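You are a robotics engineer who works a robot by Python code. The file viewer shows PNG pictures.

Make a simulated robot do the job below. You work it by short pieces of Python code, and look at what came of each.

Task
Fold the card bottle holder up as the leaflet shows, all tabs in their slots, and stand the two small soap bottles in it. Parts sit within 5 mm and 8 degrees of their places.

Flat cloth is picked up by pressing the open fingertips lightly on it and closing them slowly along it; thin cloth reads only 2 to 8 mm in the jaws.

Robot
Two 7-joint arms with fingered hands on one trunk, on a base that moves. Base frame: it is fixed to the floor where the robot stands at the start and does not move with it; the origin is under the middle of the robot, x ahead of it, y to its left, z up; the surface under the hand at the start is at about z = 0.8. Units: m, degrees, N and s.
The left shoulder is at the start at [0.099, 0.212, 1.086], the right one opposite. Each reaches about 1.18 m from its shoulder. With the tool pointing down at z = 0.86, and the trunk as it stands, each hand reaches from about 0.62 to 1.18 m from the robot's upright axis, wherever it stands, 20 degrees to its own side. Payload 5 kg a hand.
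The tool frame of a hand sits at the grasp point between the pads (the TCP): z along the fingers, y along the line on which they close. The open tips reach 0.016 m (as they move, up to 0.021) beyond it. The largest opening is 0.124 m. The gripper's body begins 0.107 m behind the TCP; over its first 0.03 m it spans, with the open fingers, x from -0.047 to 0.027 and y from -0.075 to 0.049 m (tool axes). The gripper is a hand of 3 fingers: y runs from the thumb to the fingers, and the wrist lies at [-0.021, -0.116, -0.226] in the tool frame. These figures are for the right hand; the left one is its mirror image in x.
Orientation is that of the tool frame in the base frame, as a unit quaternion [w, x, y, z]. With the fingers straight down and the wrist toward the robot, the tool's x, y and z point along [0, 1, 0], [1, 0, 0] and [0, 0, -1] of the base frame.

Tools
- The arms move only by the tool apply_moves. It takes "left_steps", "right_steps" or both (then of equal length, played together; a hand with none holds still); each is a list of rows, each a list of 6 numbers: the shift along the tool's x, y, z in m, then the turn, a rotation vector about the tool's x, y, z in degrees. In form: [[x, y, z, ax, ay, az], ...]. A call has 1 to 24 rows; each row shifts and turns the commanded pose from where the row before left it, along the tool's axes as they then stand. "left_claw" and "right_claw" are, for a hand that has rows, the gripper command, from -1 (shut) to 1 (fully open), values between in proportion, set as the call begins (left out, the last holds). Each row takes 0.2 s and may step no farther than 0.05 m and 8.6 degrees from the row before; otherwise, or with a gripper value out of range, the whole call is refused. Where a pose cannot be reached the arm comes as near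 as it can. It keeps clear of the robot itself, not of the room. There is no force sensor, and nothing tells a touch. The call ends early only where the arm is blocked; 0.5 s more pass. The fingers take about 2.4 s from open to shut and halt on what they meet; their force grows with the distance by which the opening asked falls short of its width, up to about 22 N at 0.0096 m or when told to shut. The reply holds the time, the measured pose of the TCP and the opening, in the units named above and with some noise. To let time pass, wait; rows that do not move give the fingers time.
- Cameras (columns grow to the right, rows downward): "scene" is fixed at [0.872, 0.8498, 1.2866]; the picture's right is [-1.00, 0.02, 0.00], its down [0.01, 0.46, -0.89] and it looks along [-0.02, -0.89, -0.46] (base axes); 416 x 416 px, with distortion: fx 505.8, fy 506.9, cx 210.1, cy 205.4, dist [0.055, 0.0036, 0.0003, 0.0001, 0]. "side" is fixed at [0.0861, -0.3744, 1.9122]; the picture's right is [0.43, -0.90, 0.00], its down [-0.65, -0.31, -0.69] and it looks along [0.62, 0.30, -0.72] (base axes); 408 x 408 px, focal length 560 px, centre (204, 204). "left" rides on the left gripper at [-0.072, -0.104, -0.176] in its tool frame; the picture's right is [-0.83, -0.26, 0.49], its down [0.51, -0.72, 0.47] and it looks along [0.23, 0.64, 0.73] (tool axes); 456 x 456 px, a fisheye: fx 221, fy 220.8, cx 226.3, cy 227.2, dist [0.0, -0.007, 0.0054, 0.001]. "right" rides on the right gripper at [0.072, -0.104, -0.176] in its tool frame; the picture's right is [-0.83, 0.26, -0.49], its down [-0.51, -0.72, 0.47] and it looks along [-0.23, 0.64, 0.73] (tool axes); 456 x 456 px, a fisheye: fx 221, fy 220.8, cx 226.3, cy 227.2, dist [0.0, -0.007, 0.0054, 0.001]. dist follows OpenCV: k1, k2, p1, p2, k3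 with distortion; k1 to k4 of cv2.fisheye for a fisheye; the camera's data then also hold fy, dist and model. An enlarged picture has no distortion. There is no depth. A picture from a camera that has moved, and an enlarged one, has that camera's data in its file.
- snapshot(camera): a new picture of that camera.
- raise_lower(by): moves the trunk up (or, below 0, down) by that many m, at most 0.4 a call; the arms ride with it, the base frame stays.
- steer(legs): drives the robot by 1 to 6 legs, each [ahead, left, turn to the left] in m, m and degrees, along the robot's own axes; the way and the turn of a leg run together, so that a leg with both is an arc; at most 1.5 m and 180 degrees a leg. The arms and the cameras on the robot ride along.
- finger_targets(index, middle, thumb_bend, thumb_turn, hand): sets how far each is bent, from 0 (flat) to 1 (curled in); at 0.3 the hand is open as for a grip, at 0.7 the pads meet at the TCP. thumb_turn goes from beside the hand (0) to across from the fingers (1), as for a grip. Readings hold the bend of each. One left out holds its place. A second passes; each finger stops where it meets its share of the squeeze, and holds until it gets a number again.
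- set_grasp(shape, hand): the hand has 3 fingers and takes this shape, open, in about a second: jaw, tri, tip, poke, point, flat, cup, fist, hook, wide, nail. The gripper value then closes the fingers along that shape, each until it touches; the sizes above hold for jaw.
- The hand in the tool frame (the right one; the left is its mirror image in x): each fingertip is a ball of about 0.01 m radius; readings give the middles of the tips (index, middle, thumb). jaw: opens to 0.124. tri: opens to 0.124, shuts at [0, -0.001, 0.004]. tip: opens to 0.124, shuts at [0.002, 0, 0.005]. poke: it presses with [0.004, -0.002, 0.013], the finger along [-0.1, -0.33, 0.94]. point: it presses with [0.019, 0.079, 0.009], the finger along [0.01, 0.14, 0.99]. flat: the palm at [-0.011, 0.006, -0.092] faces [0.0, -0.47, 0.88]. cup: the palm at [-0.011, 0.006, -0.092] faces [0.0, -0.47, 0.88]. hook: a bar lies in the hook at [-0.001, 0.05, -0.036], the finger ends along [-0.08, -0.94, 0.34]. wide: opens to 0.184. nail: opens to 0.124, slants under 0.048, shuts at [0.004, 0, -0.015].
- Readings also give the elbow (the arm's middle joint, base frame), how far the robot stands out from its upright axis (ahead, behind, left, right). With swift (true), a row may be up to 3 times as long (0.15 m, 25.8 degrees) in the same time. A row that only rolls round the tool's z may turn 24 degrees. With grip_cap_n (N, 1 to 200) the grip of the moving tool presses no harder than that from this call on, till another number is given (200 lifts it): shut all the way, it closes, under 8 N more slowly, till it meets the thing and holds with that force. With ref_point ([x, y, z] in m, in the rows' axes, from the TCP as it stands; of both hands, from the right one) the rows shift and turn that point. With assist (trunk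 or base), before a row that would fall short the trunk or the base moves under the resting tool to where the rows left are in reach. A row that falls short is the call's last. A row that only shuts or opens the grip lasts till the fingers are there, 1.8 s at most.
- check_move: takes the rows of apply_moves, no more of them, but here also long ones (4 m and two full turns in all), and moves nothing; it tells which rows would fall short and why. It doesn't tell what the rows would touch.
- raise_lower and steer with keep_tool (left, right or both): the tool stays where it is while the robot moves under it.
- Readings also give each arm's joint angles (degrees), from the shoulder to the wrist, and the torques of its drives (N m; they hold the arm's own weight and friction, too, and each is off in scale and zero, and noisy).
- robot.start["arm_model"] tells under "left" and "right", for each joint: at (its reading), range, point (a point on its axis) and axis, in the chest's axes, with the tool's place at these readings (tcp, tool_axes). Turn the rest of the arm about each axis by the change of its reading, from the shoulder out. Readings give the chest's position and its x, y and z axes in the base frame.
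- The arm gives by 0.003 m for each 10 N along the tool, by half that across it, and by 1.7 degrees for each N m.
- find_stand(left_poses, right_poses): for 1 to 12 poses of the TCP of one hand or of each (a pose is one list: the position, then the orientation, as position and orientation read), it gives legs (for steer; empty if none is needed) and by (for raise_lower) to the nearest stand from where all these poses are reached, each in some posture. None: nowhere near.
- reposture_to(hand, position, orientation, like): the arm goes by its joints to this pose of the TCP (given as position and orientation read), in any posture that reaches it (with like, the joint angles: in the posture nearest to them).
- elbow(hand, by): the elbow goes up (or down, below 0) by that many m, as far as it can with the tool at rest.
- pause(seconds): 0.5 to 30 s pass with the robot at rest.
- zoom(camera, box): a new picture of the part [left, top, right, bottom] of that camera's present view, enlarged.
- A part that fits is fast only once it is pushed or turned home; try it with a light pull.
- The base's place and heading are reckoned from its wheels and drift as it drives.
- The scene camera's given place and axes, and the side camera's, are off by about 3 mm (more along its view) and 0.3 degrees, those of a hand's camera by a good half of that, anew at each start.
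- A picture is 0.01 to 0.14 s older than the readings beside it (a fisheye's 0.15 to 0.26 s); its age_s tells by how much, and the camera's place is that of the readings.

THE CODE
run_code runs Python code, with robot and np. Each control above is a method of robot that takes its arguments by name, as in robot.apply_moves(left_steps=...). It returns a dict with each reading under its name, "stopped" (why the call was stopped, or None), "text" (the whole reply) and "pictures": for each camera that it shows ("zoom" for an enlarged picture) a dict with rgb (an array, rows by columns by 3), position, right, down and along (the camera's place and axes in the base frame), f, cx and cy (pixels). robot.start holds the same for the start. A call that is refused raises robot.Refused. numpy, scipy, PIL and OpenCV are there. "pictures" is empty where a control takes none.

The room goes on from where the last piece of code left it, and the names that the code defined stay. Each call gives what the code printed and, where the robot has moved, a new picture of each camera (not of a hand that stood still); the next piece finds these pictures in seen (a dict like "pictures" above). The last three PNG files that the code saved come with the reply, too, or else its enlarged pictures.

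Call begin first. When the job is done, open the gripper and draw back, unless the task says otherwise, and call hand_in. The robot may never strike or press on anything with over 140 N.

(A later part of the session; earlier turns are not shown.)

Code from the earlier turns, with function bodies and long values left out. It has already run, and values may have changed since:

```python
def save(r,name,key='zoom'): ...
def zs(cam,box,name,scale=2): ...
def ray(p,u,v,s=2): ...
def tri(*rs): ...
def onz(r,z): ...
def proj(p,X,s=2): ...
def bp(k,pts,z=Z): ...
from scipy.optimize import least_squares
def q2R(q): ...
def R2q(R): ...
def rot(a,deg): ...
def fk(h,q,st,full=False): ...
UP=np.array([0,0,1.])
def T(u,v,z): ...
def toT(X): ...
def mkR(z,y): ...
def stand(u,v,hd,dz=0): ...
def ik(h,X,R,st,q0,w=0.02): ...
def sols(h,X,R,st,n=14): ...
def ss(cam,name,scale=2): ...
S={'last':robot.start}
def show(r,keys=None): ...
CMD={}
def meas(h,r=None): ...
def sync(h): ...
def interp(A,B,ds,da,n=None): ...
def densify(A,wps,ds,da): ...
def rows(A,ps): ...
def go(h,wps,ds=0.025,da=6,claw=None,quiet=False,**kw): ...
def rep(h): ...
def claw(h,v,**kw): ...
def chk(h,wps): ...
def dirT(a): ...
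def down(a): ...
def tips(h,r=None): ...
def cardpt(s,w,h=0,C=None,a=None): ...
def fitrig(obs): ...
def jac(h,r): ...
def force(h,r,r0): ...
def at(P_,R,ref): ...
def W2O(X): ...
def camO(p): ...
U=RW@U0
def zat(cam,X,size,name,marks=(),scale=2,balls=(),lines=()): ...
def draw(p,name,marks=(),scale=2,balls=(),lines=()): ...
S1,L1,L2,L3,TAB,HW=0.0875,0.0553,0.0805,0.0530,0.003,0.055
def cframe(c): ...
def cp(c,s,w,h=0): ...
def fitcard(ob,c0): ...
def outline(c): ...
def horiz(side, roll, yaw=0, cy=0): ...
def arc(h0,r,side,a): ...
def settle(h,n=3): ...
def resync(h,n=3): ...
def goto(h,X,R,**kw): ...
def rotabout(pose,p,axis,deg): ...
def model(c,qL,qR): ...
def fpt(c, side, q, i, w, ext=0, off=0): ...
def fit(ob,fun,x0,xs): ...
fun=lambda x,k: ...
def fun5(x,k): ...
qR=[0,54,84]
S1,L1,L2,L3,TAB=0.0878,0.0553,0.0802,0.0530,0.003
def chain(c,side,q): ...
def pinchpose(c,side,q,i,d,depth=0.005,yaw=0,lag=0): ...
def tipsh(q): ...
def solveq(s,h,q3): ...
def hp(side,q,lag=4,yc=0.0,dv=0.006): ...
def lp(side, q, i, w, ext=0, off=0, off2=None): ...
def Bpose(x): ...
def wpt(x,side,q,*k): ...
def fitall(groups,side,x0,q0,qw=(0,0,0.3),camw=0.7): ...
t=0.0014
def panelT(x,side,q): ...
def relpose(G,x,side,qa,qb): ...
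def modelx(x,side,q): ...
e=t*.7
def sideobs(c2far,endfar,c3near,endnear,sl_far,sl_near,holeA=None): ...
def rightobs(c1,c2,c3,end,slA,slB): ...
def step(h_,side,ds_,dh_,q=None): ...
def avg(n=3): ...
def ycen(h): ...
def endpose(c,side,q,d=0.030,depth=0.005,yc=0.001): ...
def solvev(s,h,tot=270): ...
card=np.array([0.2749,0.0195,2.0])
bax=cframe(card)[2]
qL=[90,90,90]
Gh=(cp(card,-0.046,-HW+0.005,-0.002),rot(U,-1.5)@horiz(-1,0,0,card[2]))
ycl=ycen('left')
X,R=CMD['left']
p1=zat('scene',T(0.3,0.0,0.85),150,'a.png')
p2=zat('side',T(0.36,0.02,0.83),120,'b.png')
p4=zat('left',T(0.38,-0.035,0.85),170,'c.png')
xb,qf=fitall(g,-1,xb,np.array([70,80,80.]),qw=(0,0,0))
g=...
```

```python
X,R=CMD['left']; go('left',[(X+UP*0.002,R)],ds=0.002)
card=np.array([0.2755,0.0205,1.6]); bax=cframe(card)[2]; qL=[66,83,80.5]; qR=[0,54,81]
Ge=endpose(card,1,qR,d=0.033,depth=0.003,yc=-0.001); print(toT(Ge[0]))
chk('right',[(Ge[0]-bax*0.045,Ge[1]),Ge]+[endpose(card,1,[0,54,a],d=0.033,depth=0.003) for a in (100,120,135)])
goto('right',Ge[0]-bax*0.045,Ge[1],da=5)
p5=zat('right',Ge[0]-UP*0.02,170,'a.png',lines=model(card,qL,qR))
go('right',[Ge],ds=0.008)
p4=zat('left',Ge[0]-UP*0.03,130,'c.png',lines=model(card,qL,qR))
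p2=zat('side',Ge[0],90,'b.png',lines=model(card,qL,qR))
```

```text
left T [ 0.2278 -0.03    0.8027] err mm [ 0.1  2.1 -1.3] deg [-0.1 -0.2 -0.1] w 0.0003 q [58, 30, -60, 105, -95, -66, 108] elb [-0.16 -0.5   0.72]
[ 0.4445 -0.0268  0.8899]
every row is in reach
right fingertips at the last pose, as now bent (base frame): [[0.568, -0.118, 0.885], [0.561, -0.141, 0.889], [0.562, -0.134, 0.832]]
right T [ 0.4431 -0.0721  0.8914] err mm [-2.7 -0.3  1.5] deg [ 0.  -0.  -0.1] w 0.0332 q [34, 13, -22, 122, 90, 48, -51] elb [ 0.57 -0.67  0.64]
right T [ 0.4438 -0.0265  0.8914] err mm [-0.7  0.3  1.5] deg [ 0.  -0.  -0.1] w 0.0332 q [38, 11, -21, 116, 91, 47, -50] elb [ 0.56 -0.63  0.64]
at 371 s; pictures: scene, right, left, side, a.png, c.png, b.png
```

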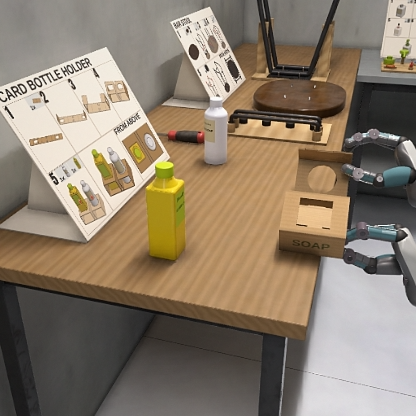

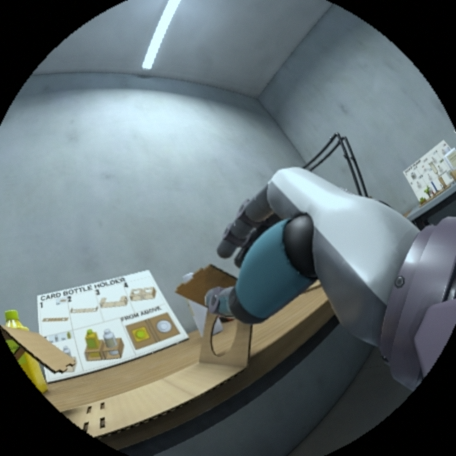

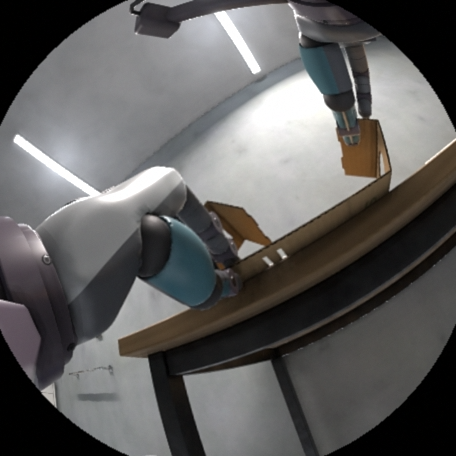

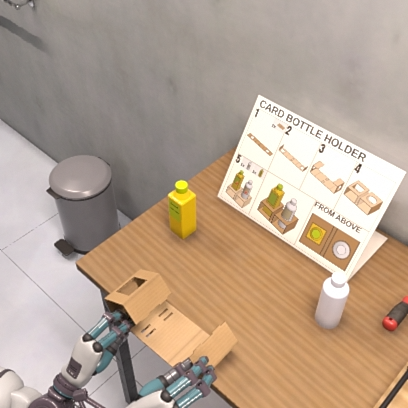

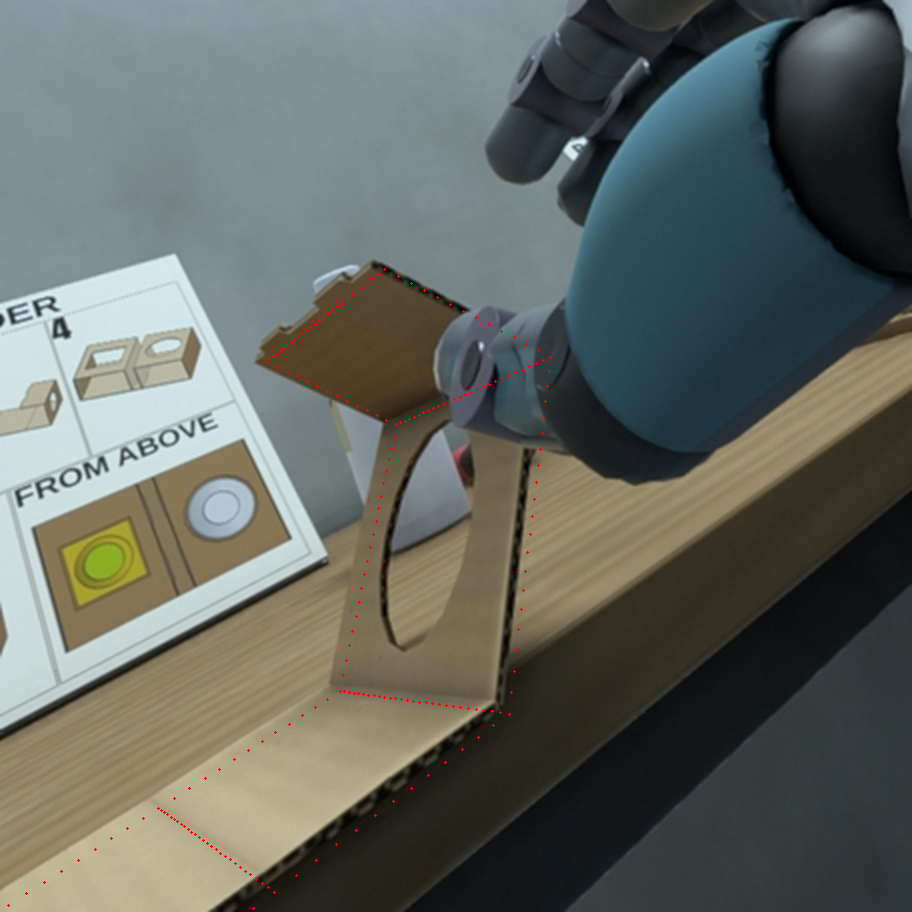

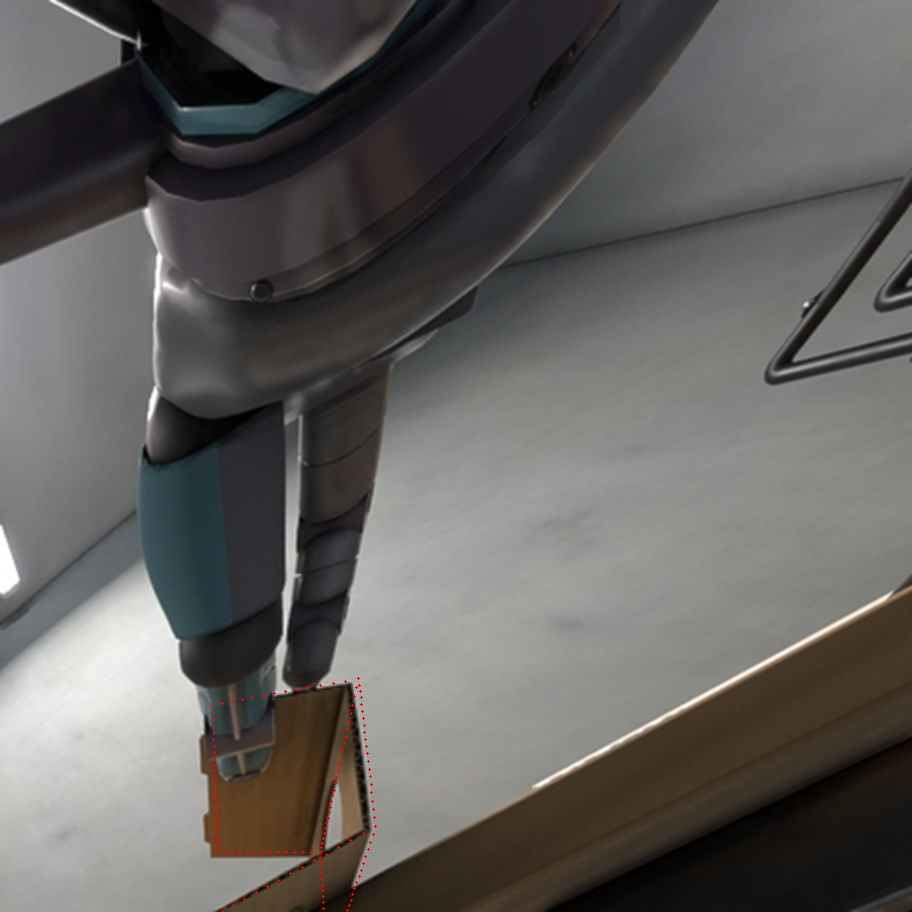

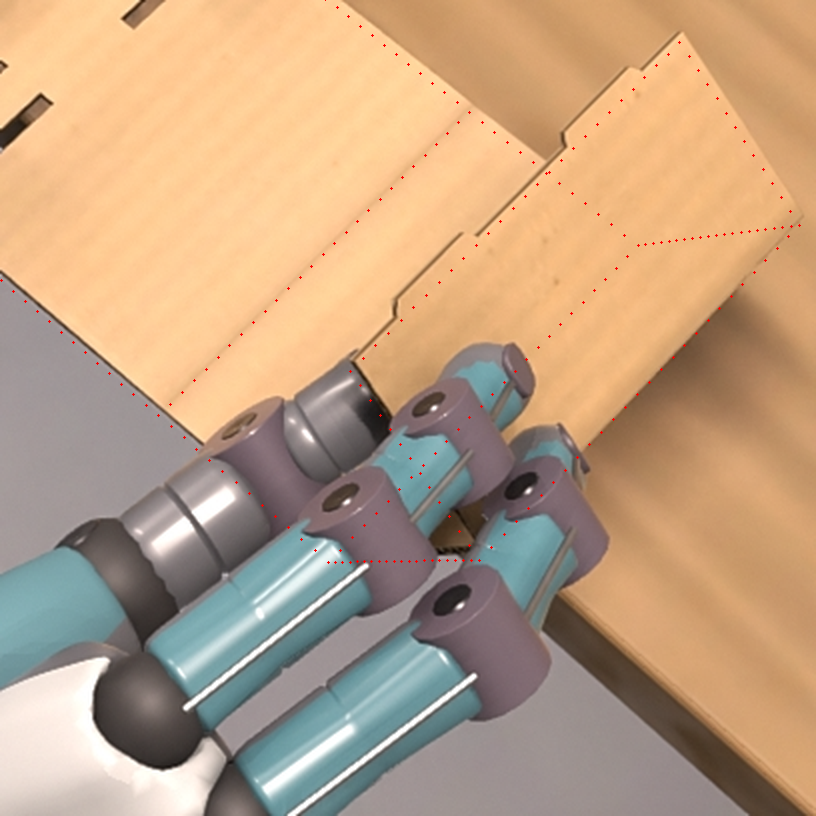

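```python
print(card, qR, qL if 'qL' in globals() else None)
r=robot.pause(seconds=0.5); S['last']=r
print(r['text'])
```

```text
[0.2755 0.0205 1.6   ] [0, 54, 81] [66, 83, 80.5]
t: 371.2
left_position: [0.6222, 0.0704, 0.8031]
left_orientation: [0.561, 0.573, 0.428, 0.417]
left_grip_width: 0.0003
left_shape: jaw
left_bend: [0.7, 0.71, 0.69, 1.0]
left_fingertips: [[-0.0093, 0.0076, 0.0052], [0.0161, 0.0081, 0.003], [-0.0002, -0.0105, 0.0035]]
left_joint angles: [57.9, 29.8, -60.0, 104.9, -94.8, -66.4, 107.6]
left_joint torques: [26.79, 9.2, 12.0, 14.0, -1.28, -0.74, -0.03]
left_elbow: [0.2939, 0.5842, 0.7188]
right_position: [0.5573, -0.1355, 0.8917]
right_orientation: [0.364, 0.686, 0.173, 0.606]
right_grip_width: 0.0332
right_shape: jaw
right_bend: [0.59, 0.59, 0.59, 1.0]
right_fingertips: [[0.0077, 0.0268, 0.0047], [-0.0157, 0.0266, 0.0048], [-0.0003, -0.0289, 0.0042]]
right_joint angles: [38.5, 11.3, -21.3, 116.6, 91.0, 47.1, -50.5]
right_joint torques: [18.94, -0.6, 7.06, 17.45, -1.32, -0.42, 0.3]
right_elbow: [-0.0512, -0.0537, 0.6374]
trunk travel left (down, up): [-0.297, 0.266]
robot x, y, heading: [-0.1071, 0.2742, -18.6]
stands out: [0.778, 0.294, 0.511, 0.37]
chest position: [-0.0314, 0.2491, 1.1198]
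chest axes: [[0.7741, -0.2654, -0.5748], [0.3243, 0.946, 0.0], [0.5437, -0.1864, 0.8183]]
at 371 s; pictures: scene, side
```

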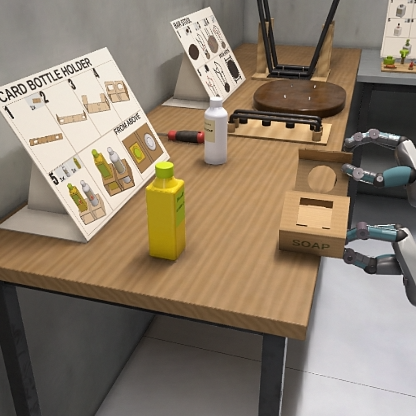

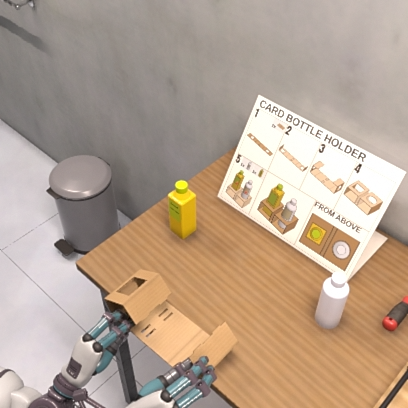

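```python
from PIL import Image
p=robot.zoom(camera='side',box=[205,90,405,290])['pictures']['zoom']
Image.fromarray(p['rgb']).resize((816,816),Image.LANCZOS).save('leaf.png')
zat('right',meas('right')[0],200,'r.png')
zat('left',chain(card,1,qR)[2]-bax*0.05,220,'l.png')
print(S1,L1,L2,L3,TAB,HW,bax)
```

```text
0.0878 0.0553 0.0802 0.053 0.003 0.055 [ 0.9571 -0.2897  0.    ]
at 371 s; pictures: leaf.png, r.png, l.png
```

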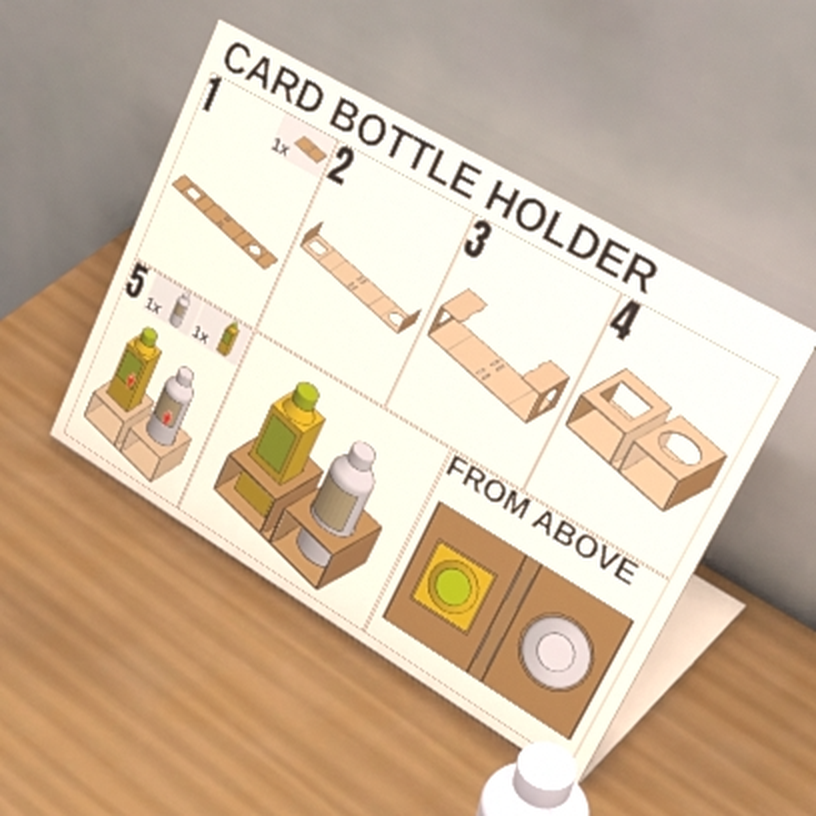

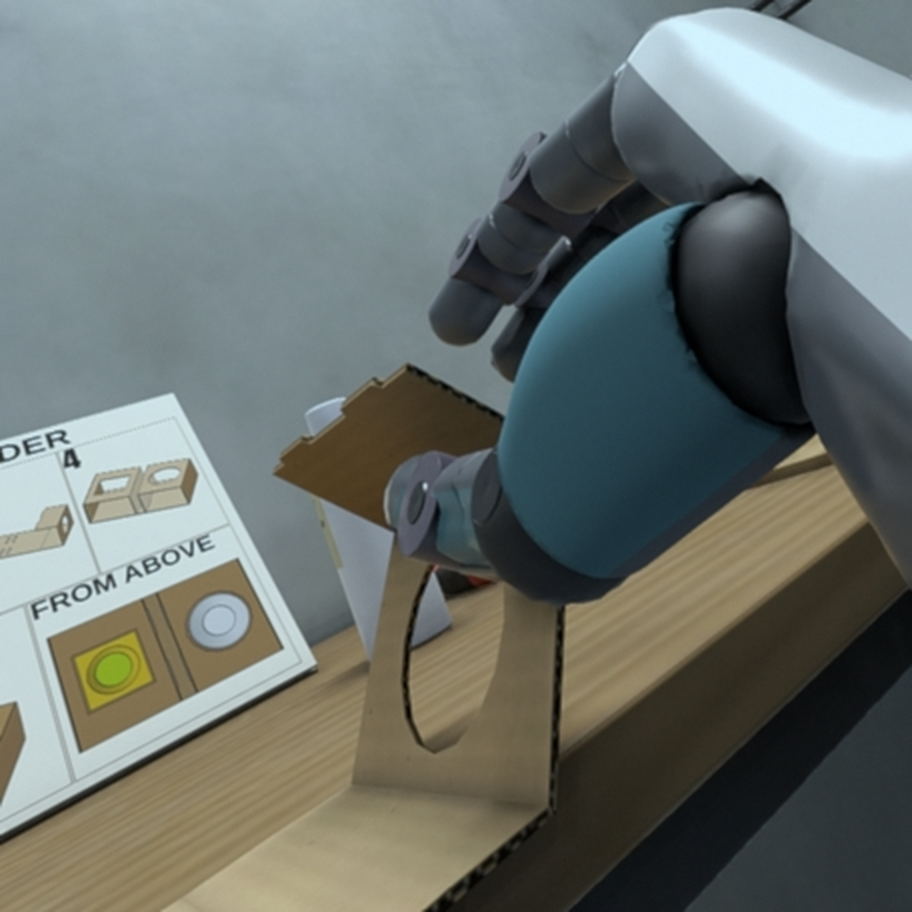

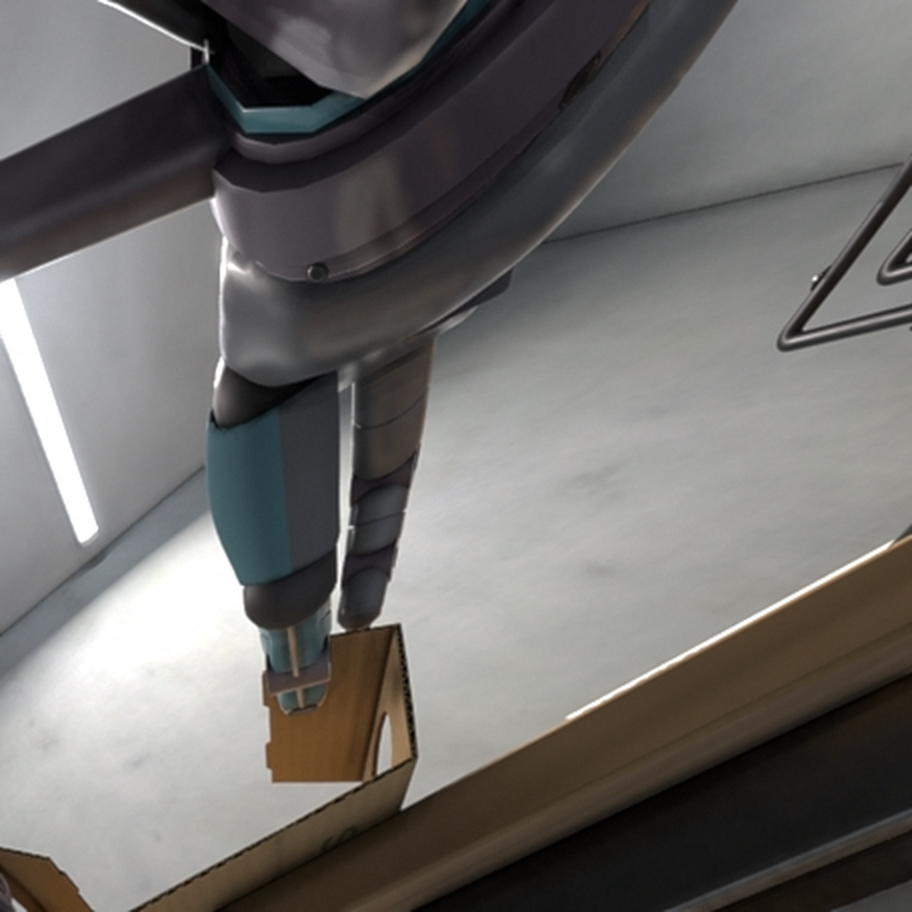

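```python
claw('right',-0.75)
claw('right',-1)
r=robot.pause(seconds=0.5); S['last']=r
rep('right'); print(ycen('right'))
c3=chain(card,1,qR)[2]
G0=CMD['right']
wps=[rotabout(G0,c3,bax,-a) for a in np.linspace(0,49,11)[1:]]
go('right',wps,ds=0.006,da=5)
zat('left',chain(card,1,qR)[2]-bax*0.05,140,'l.png')
zat('right',meas('right')[0],200,'r.png')
```

```text
right w 0.0144 [0.65, 0.65, 0.65, 1.0] [[0.0091, 0.0173, 0.0051], [-0.0163, 0.0171, 0.0049], [-0.0007, -0.0193, 0.0039]] None
right w 0.0 [0.7, 0.71, 0.7, 1.0] [[0.0083, 0.0067, 0.0049], [-0.0151, 0.0075, 0.0037], [0.0001, -0.0107, 0.0027]] None
right T [ 0.4438 -0.0266  0.8917] err mm [-0.7  0.2  1.8] deg [-0.  -0.  -0.2] w 0.0 q [38, 11, -21, 116, 91, 47, -50] elb [ 0.56 -0.63  0.64]
-0.0017999999999999995
right T [ 0.4334 -0.0275  0.8652] err mm [-0.7 -0.4  0.6] deg [-0.1  0.2 -0.1] w 0.0 q [40, 30, -27, 113, 71, 36, -60] elb [ 0.7  -0.63  0.69]
at 377 s; pictures: scene, right, left, side, l.png, r.png
```

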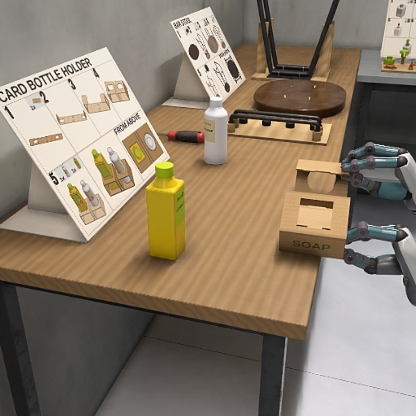

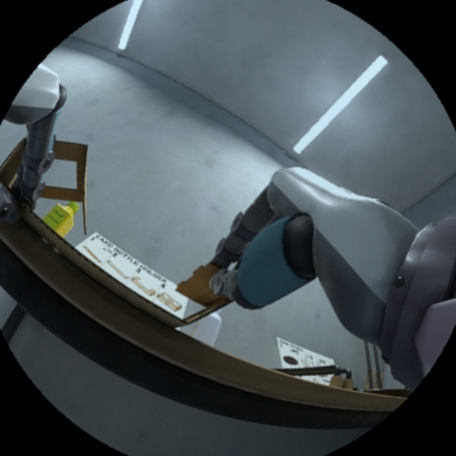

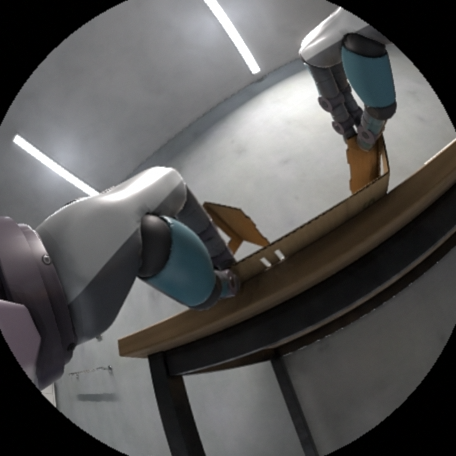

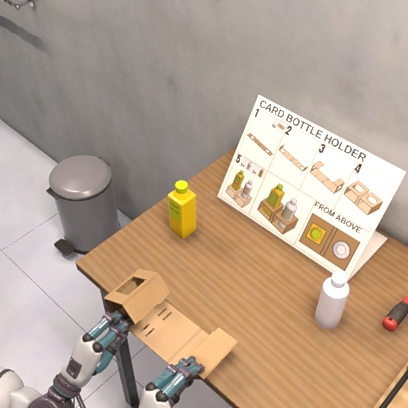

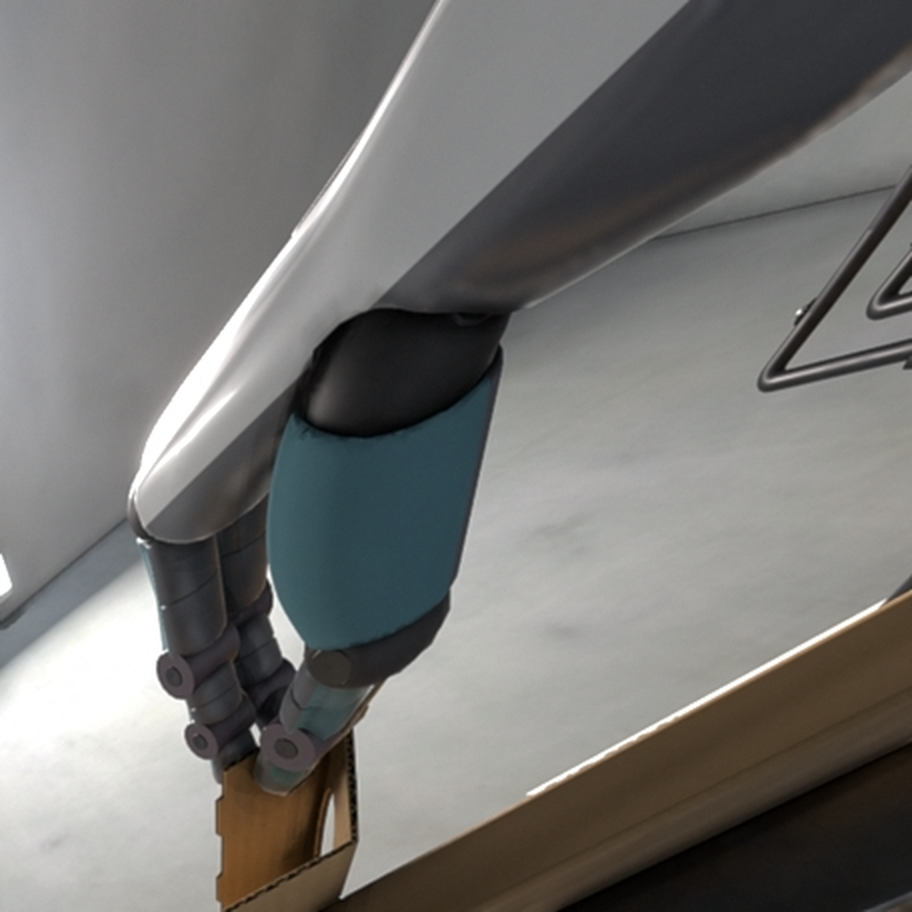

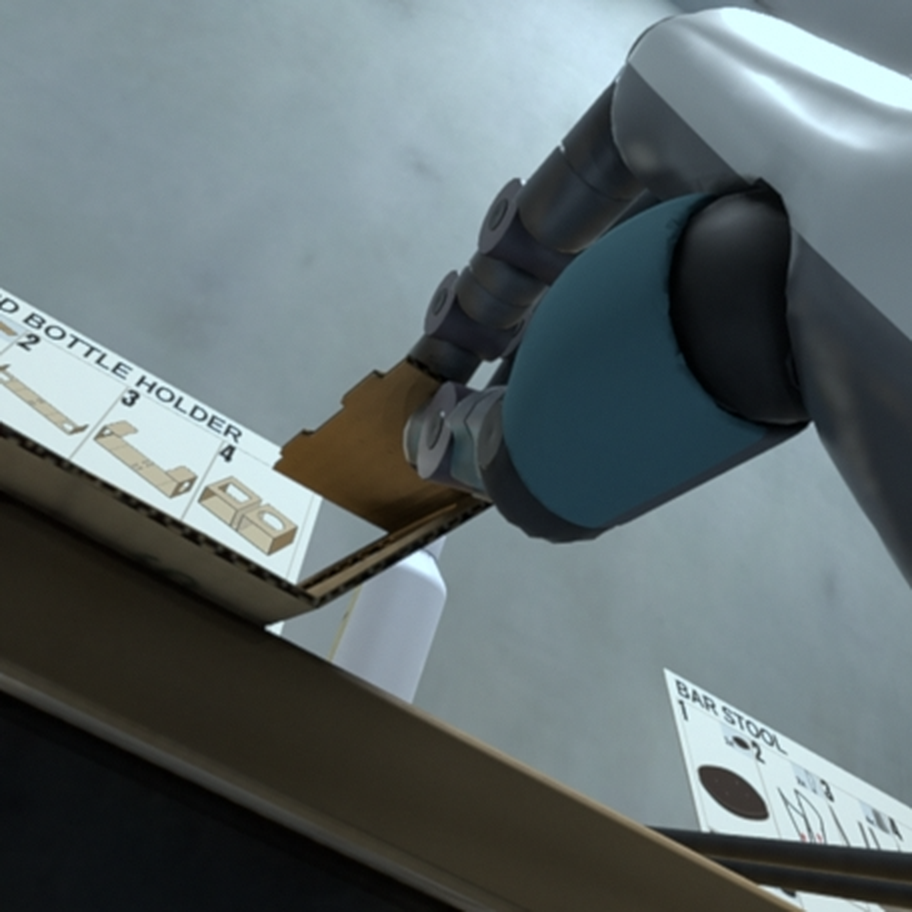

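```python
pR=zat('right',meas('right')[0],200,'r.png')
print(xb)
ob=[((314,604),(1,-HW,0,e,e)),((492,505),(2,-HW,0,e,e)),((408,358),(3,-HW,0,t)),((277,469),(3,HW,0,-t)),((390,530),(2,HW,0,-e,-e))]
def fitq(groups,side,x0,q0,free=(0,1),qw=(0.3,0,0),xw=1.0):
    def f(z):
        o=[]; x=np.array(x0,float).copy(); x[:3]+=z[3:6]
        for p,ob in groups:
            for px,k in ob:
                a,d=ray(p,*px); o+=list(np.cross(wpt(x,side,z[:3],*k)-a,d)*1000)
        return np.r_[o,z[3:6]*1000*xw*0.3,(z[:3]-q0)*np.array(qw)]
    s=least_squares(f,np.r_[q0,0,0,0],x_scale=[1]*3+[.001]*3); m=sum(len(g[1]) for g in groups)
    print('q',s.x[:3].round(1),'off',(s.x[3:]*1000).round(1),'res',np.linalg.norm(s.fun[:3*m].reshape(-1,3),axis=1).round(1)); return s.x[:3]
```

```text
[0.276  0.0205 0.8014 1.6245 2.8586 0.8562]
at 377 s; pictures: r.png
```

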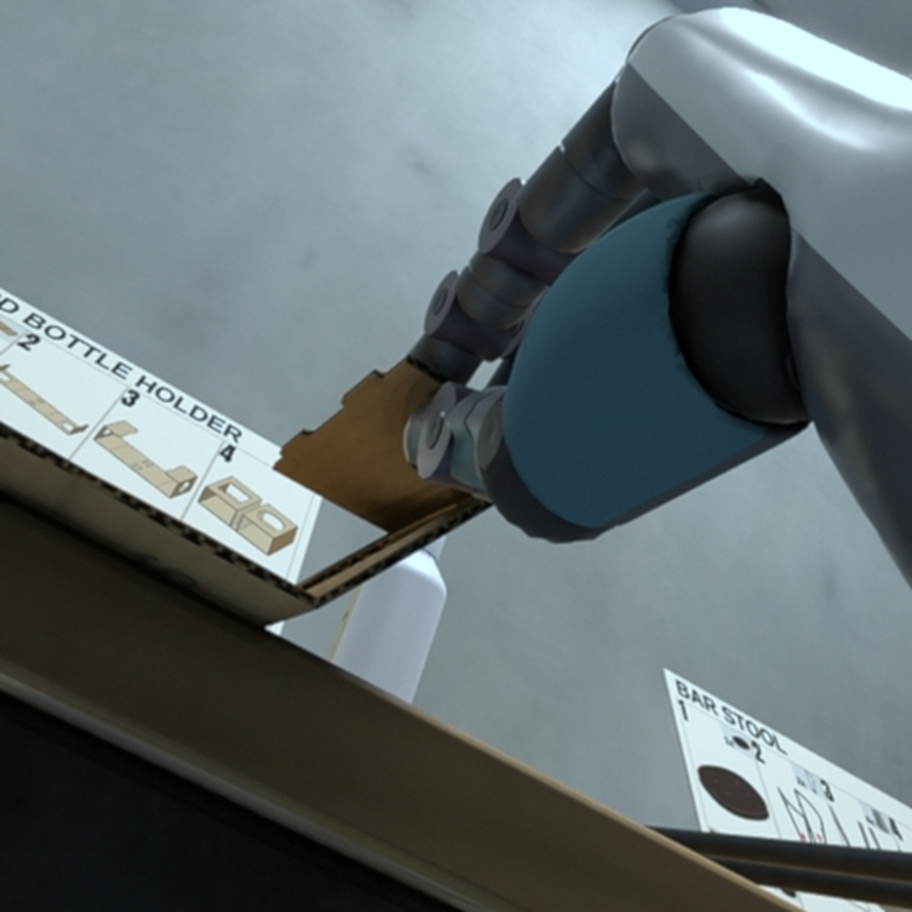

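```python
x0=np.array([0.2745,0.0205,0.801,1.6,0,0])
q=fitq([(pR,ob)],1,x0,np.array([0,54,130]))
draw(pR,'r.png',lines=modelx(x0,1,q))
```

```text
q [  2.1  48.8 119.3] off [ 1.  25.8  1.6] res [ 5.3 14.4  2.3  2.   7.5]
at 377 s; pictures: r.png
```

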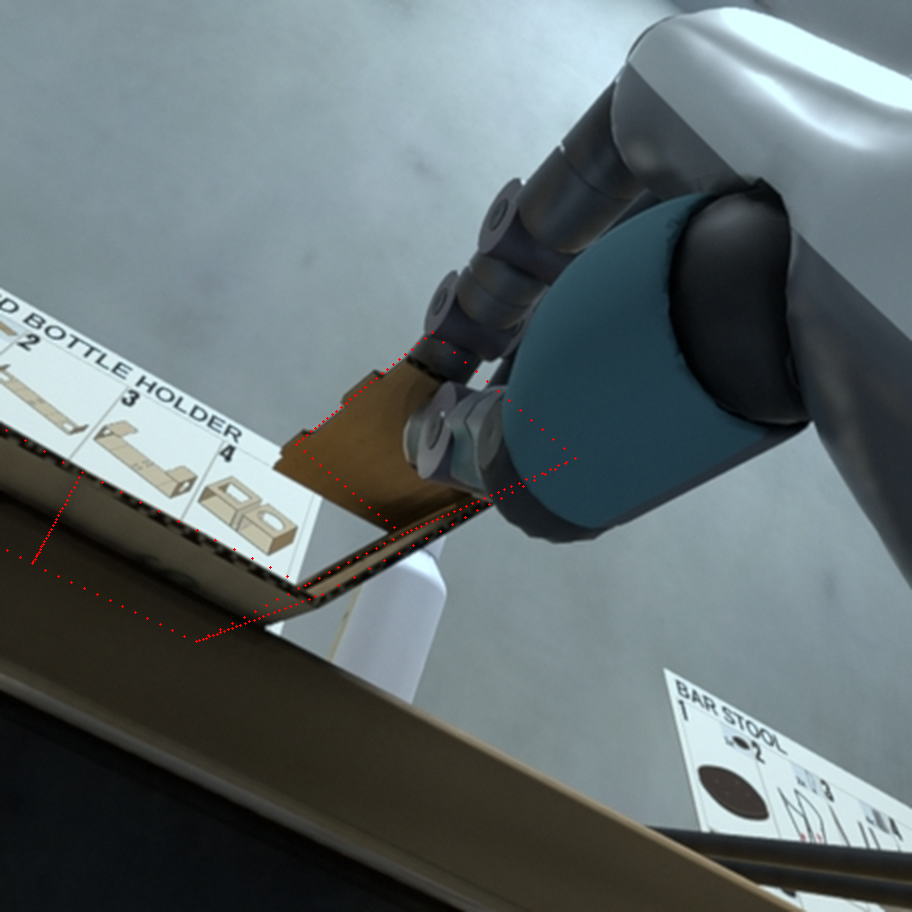

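```python
ob2=[ob[0],ob[2],ob[3],ob[4]]
q=fitq([(pR,ob2)],1,x0,np.array([0,54,130]))
draw(pR,'r.png',lines=modelx(x0,1,q))
```

```text
q [  1.   51.1 129.5] off [-0.7  3.4  1.1] res [0.1 0.6 1.2 1.5]
at 377 s; pictures: r.png
```

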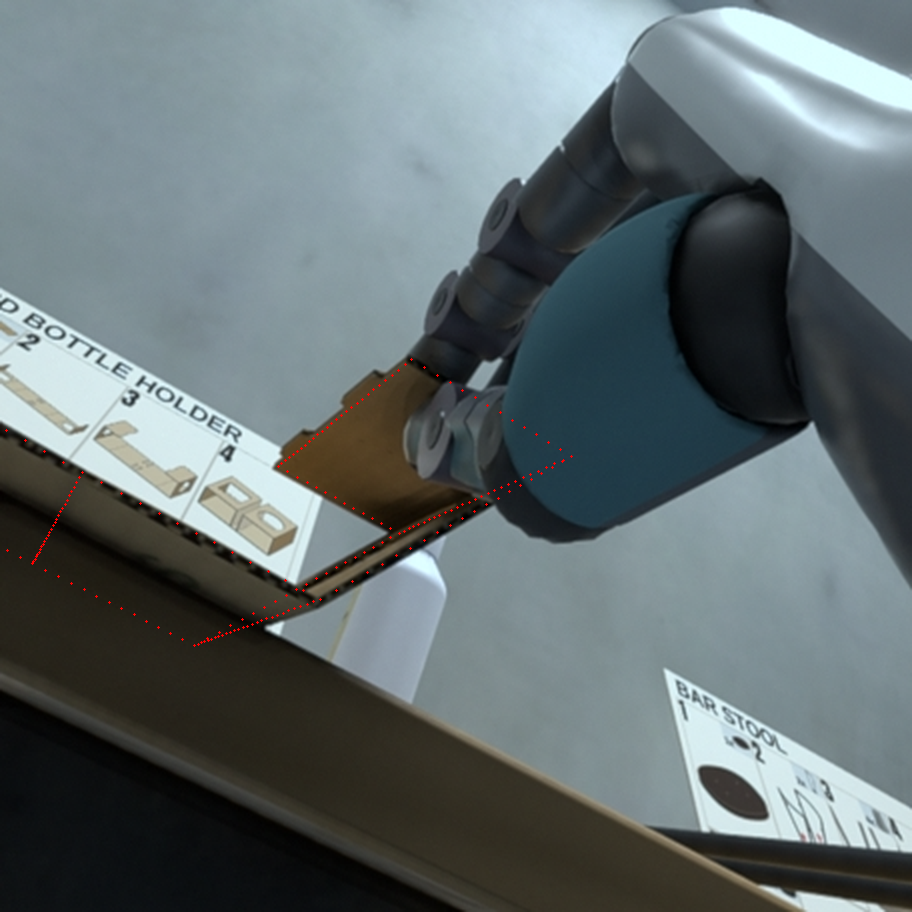

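```python
robot.pause(seconds=1.5)
wps=[rotabout(G0,c3,bax,-a) for a in np.linspace(49,9,9)[1:]]
go('right',wps,ds=0.006,da=5)
claw('right',-0.45)
robot.pause(seconds=1.0)
S['last']=robot.pause(seconds=0.5)
pR=zat('right',meas('right')[0],200,'r.png')
pL=zat('left',chain(card,1,qR)[2]-bax*0.02-UP*0.03,140,'l.png')
```

```text
right T [ 0.4407 -0.0267  0.8867] err mm [-0.3  0.2  0.6] deg [0.1 0.4 0.2] w 0.0 q [39, 15, -22, 116, 87, 46, -51] elb [ 0.59 -0.63  0.65]
right w 0.0327 [0.59, 0.59, 0.6, 1.0] [[0.0094, 0.0266, 0.0044], [-0.0164, 0.0274, 0.005], [0.0005, -0.0267, 0.0037]] None
at 384 s; pictures: scene, right, side, r.png, l.png
```

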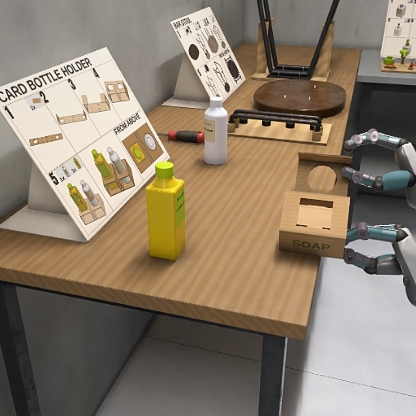

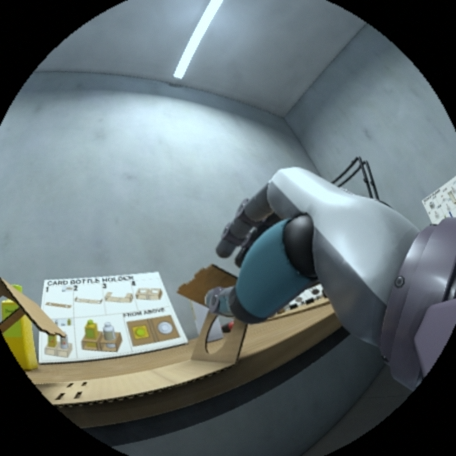

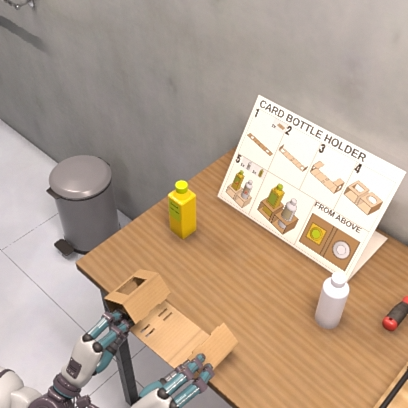

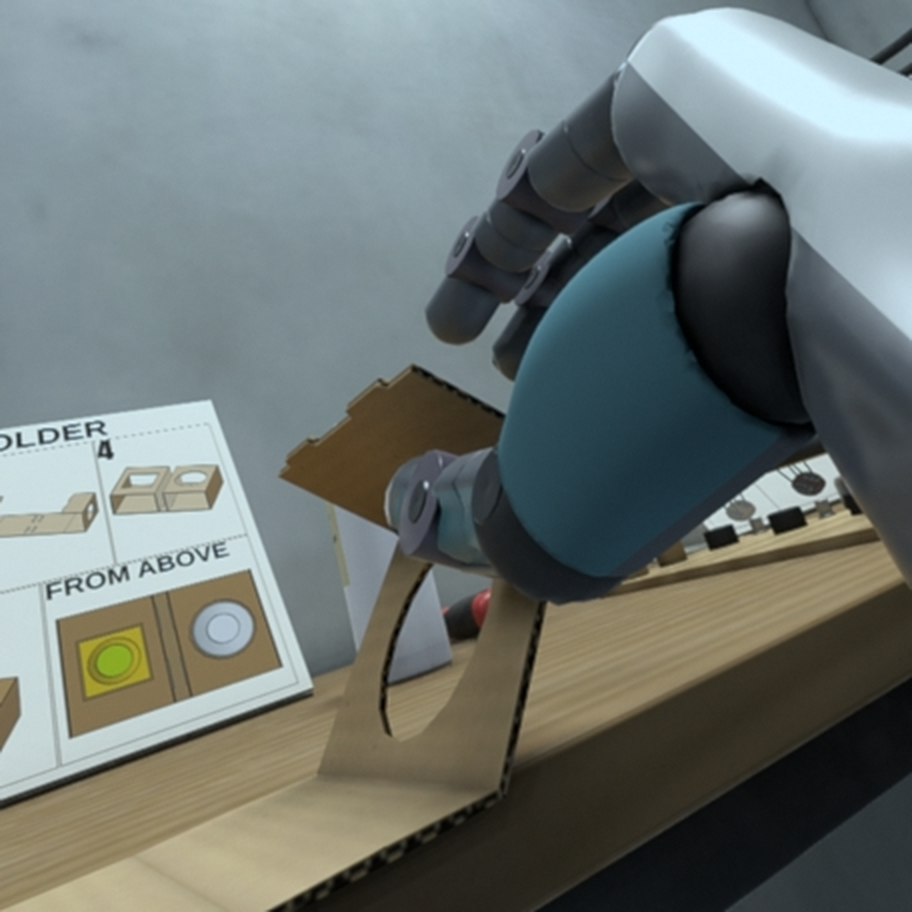

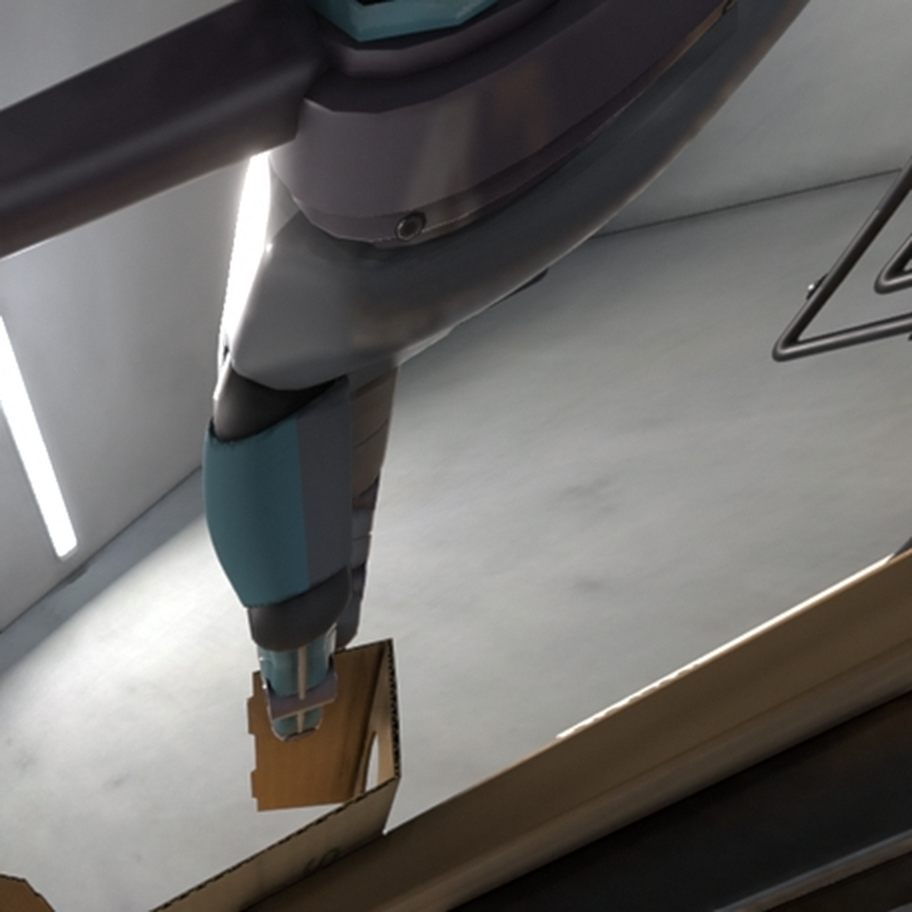

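```python
obR=[((505,795),(1,-HW,0,e,e)),((414,364),(3,-HW,0,t)),((279,474),(3,HW,0,t)),((318,774),(1,HW,0,-e,-e))]
obL=[((401,778),(1,-HW,0,e,e)),((392,638),(2,-HW,0,e,e)),((253,672),(3,-HW,0,t)),((258,811),(3,HW,0,-t))]
q=fitq([(pR,obR)],1,x0,np.array([0,54,90]))
q=fitq([(pL,obL)],1,x0,np.array([0,54,90]))
q=fitq([(pR,obR),(pL,obL)],1,x0,np.array([0,54,90]))
draw(pR,'r.png',lines=modelx(x0,1,q))
```

```text
q [ 0.9 51.8 93.1] off [ 0.1 -0.3  1. ] res [1.1 0.9 0.8 1. ]
q [ 1.3 51.  91.7] off [-1.4  1.2  1.3] res [0.3 0.3 0.2 0.2]
q [ 0.8 51.9 92.3] off [-0.4  0.4  1.1] res [1.1 1.2 1.1 1.5 1.4 1.1 0.2 0.7]
at 384 s; pictures: r.png
```

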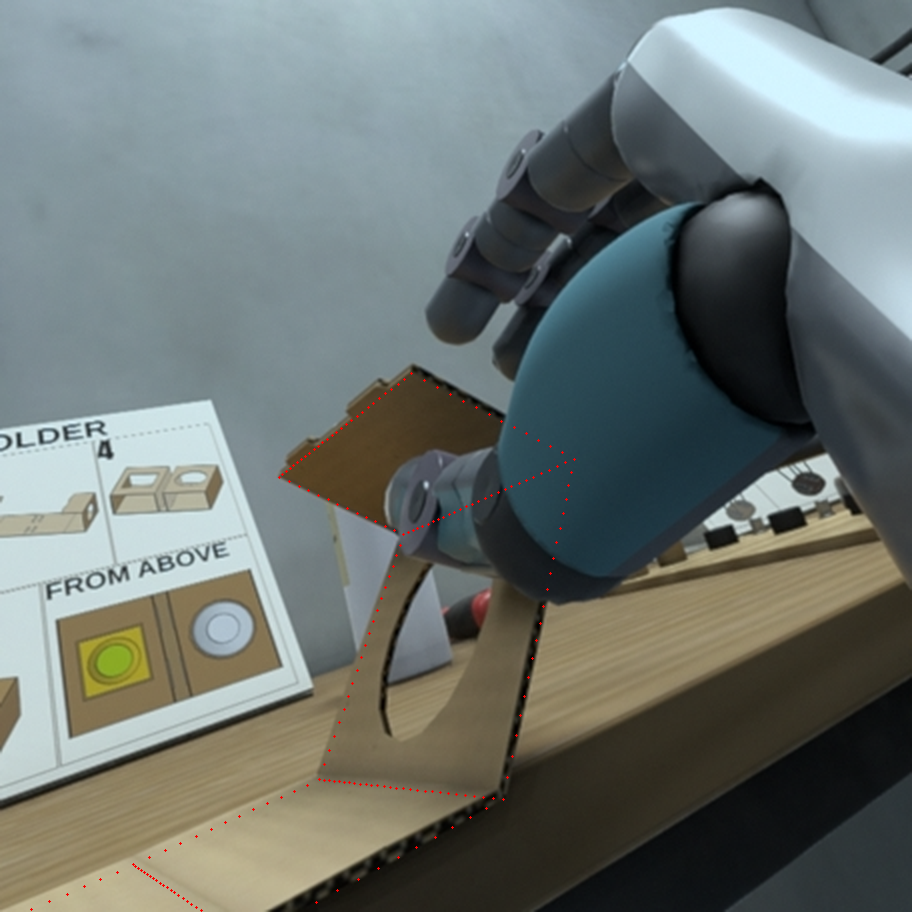

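```python
qR=[0.5,52,92]
card=np.array([0.2745,0.0205,1.6])
X,R=CMD['right']
go('right',[(X-bax*0.04,R)],ds=0.012)
Rh=horiz(1,0,0,card[2])
Ph=cp(card,0.113,-HW+0.006,-0.0005)
print(toT(Ph))
pre=(Ph-bax*0.04,Rh)
chk('right',[pre,(Ph,Rh)])
```

```text
right T [ 0.4423 -0.0673  0.8864] err mm [ 0.2 -0.4  0.3] deg [ 0.1  0.5 -0. ] w 0.0331 q [34, 16, -23, 120, 86, 46, -51] elb [ 0.6  -0.67  0.64]
[ 0.3888 -0.0253  0.802 ]
every row is in reach
right fingertips at the last pose, as now bent (base frame): [[0.583, -0.076, 0.83], [0.576, -0.1, 0.83], [0.58, -0.084, 0.775]]
at 385 s; pictures: scene, right, side
```

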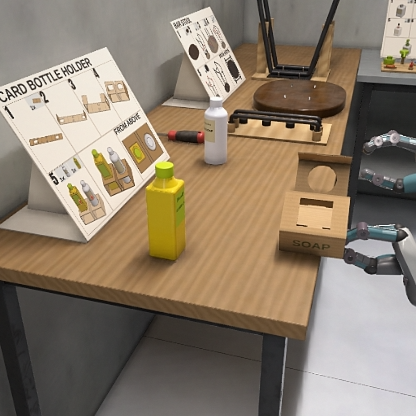

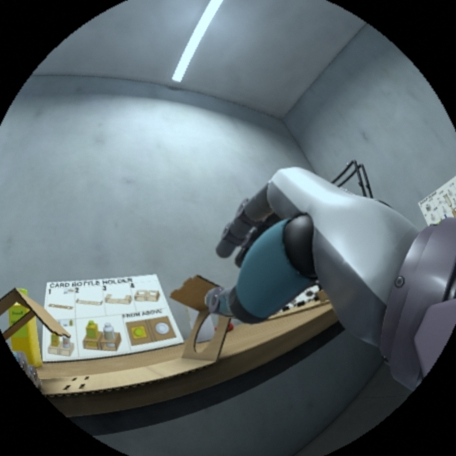

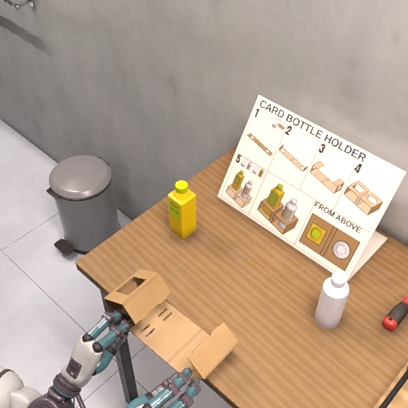

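```python
goto('right',*pre,ds=0.02,da=6)
go('right',[(Ph,Rh)],ds=0.01)
pR=zat('right',Ph,200,'r.png')
pL=zat('left',Ph,140,'l.png')
```

```text
right T [ 0.3881 -0.0659  0.8025] err mm [-1.8 -0.6  0.5] deg [ 0.2 -0.   0. ] w 0.0331 q [36, 26, -32, 110, 64, 44, -56] elb [ 0.67 -0.66  0.67]
right T [ 0.3866 -0.0271  0.8011] err mm [-2.3 -1.8 -0.9] deg [ 2.2  2.3 -0.7] w 0.0331 q [40, 26, -32, 107, 66, 40, -54] elb [ 0.67 -0.62  0.67]
at 390 s; pictures: scene, right, left, side, r.png, l.png
```

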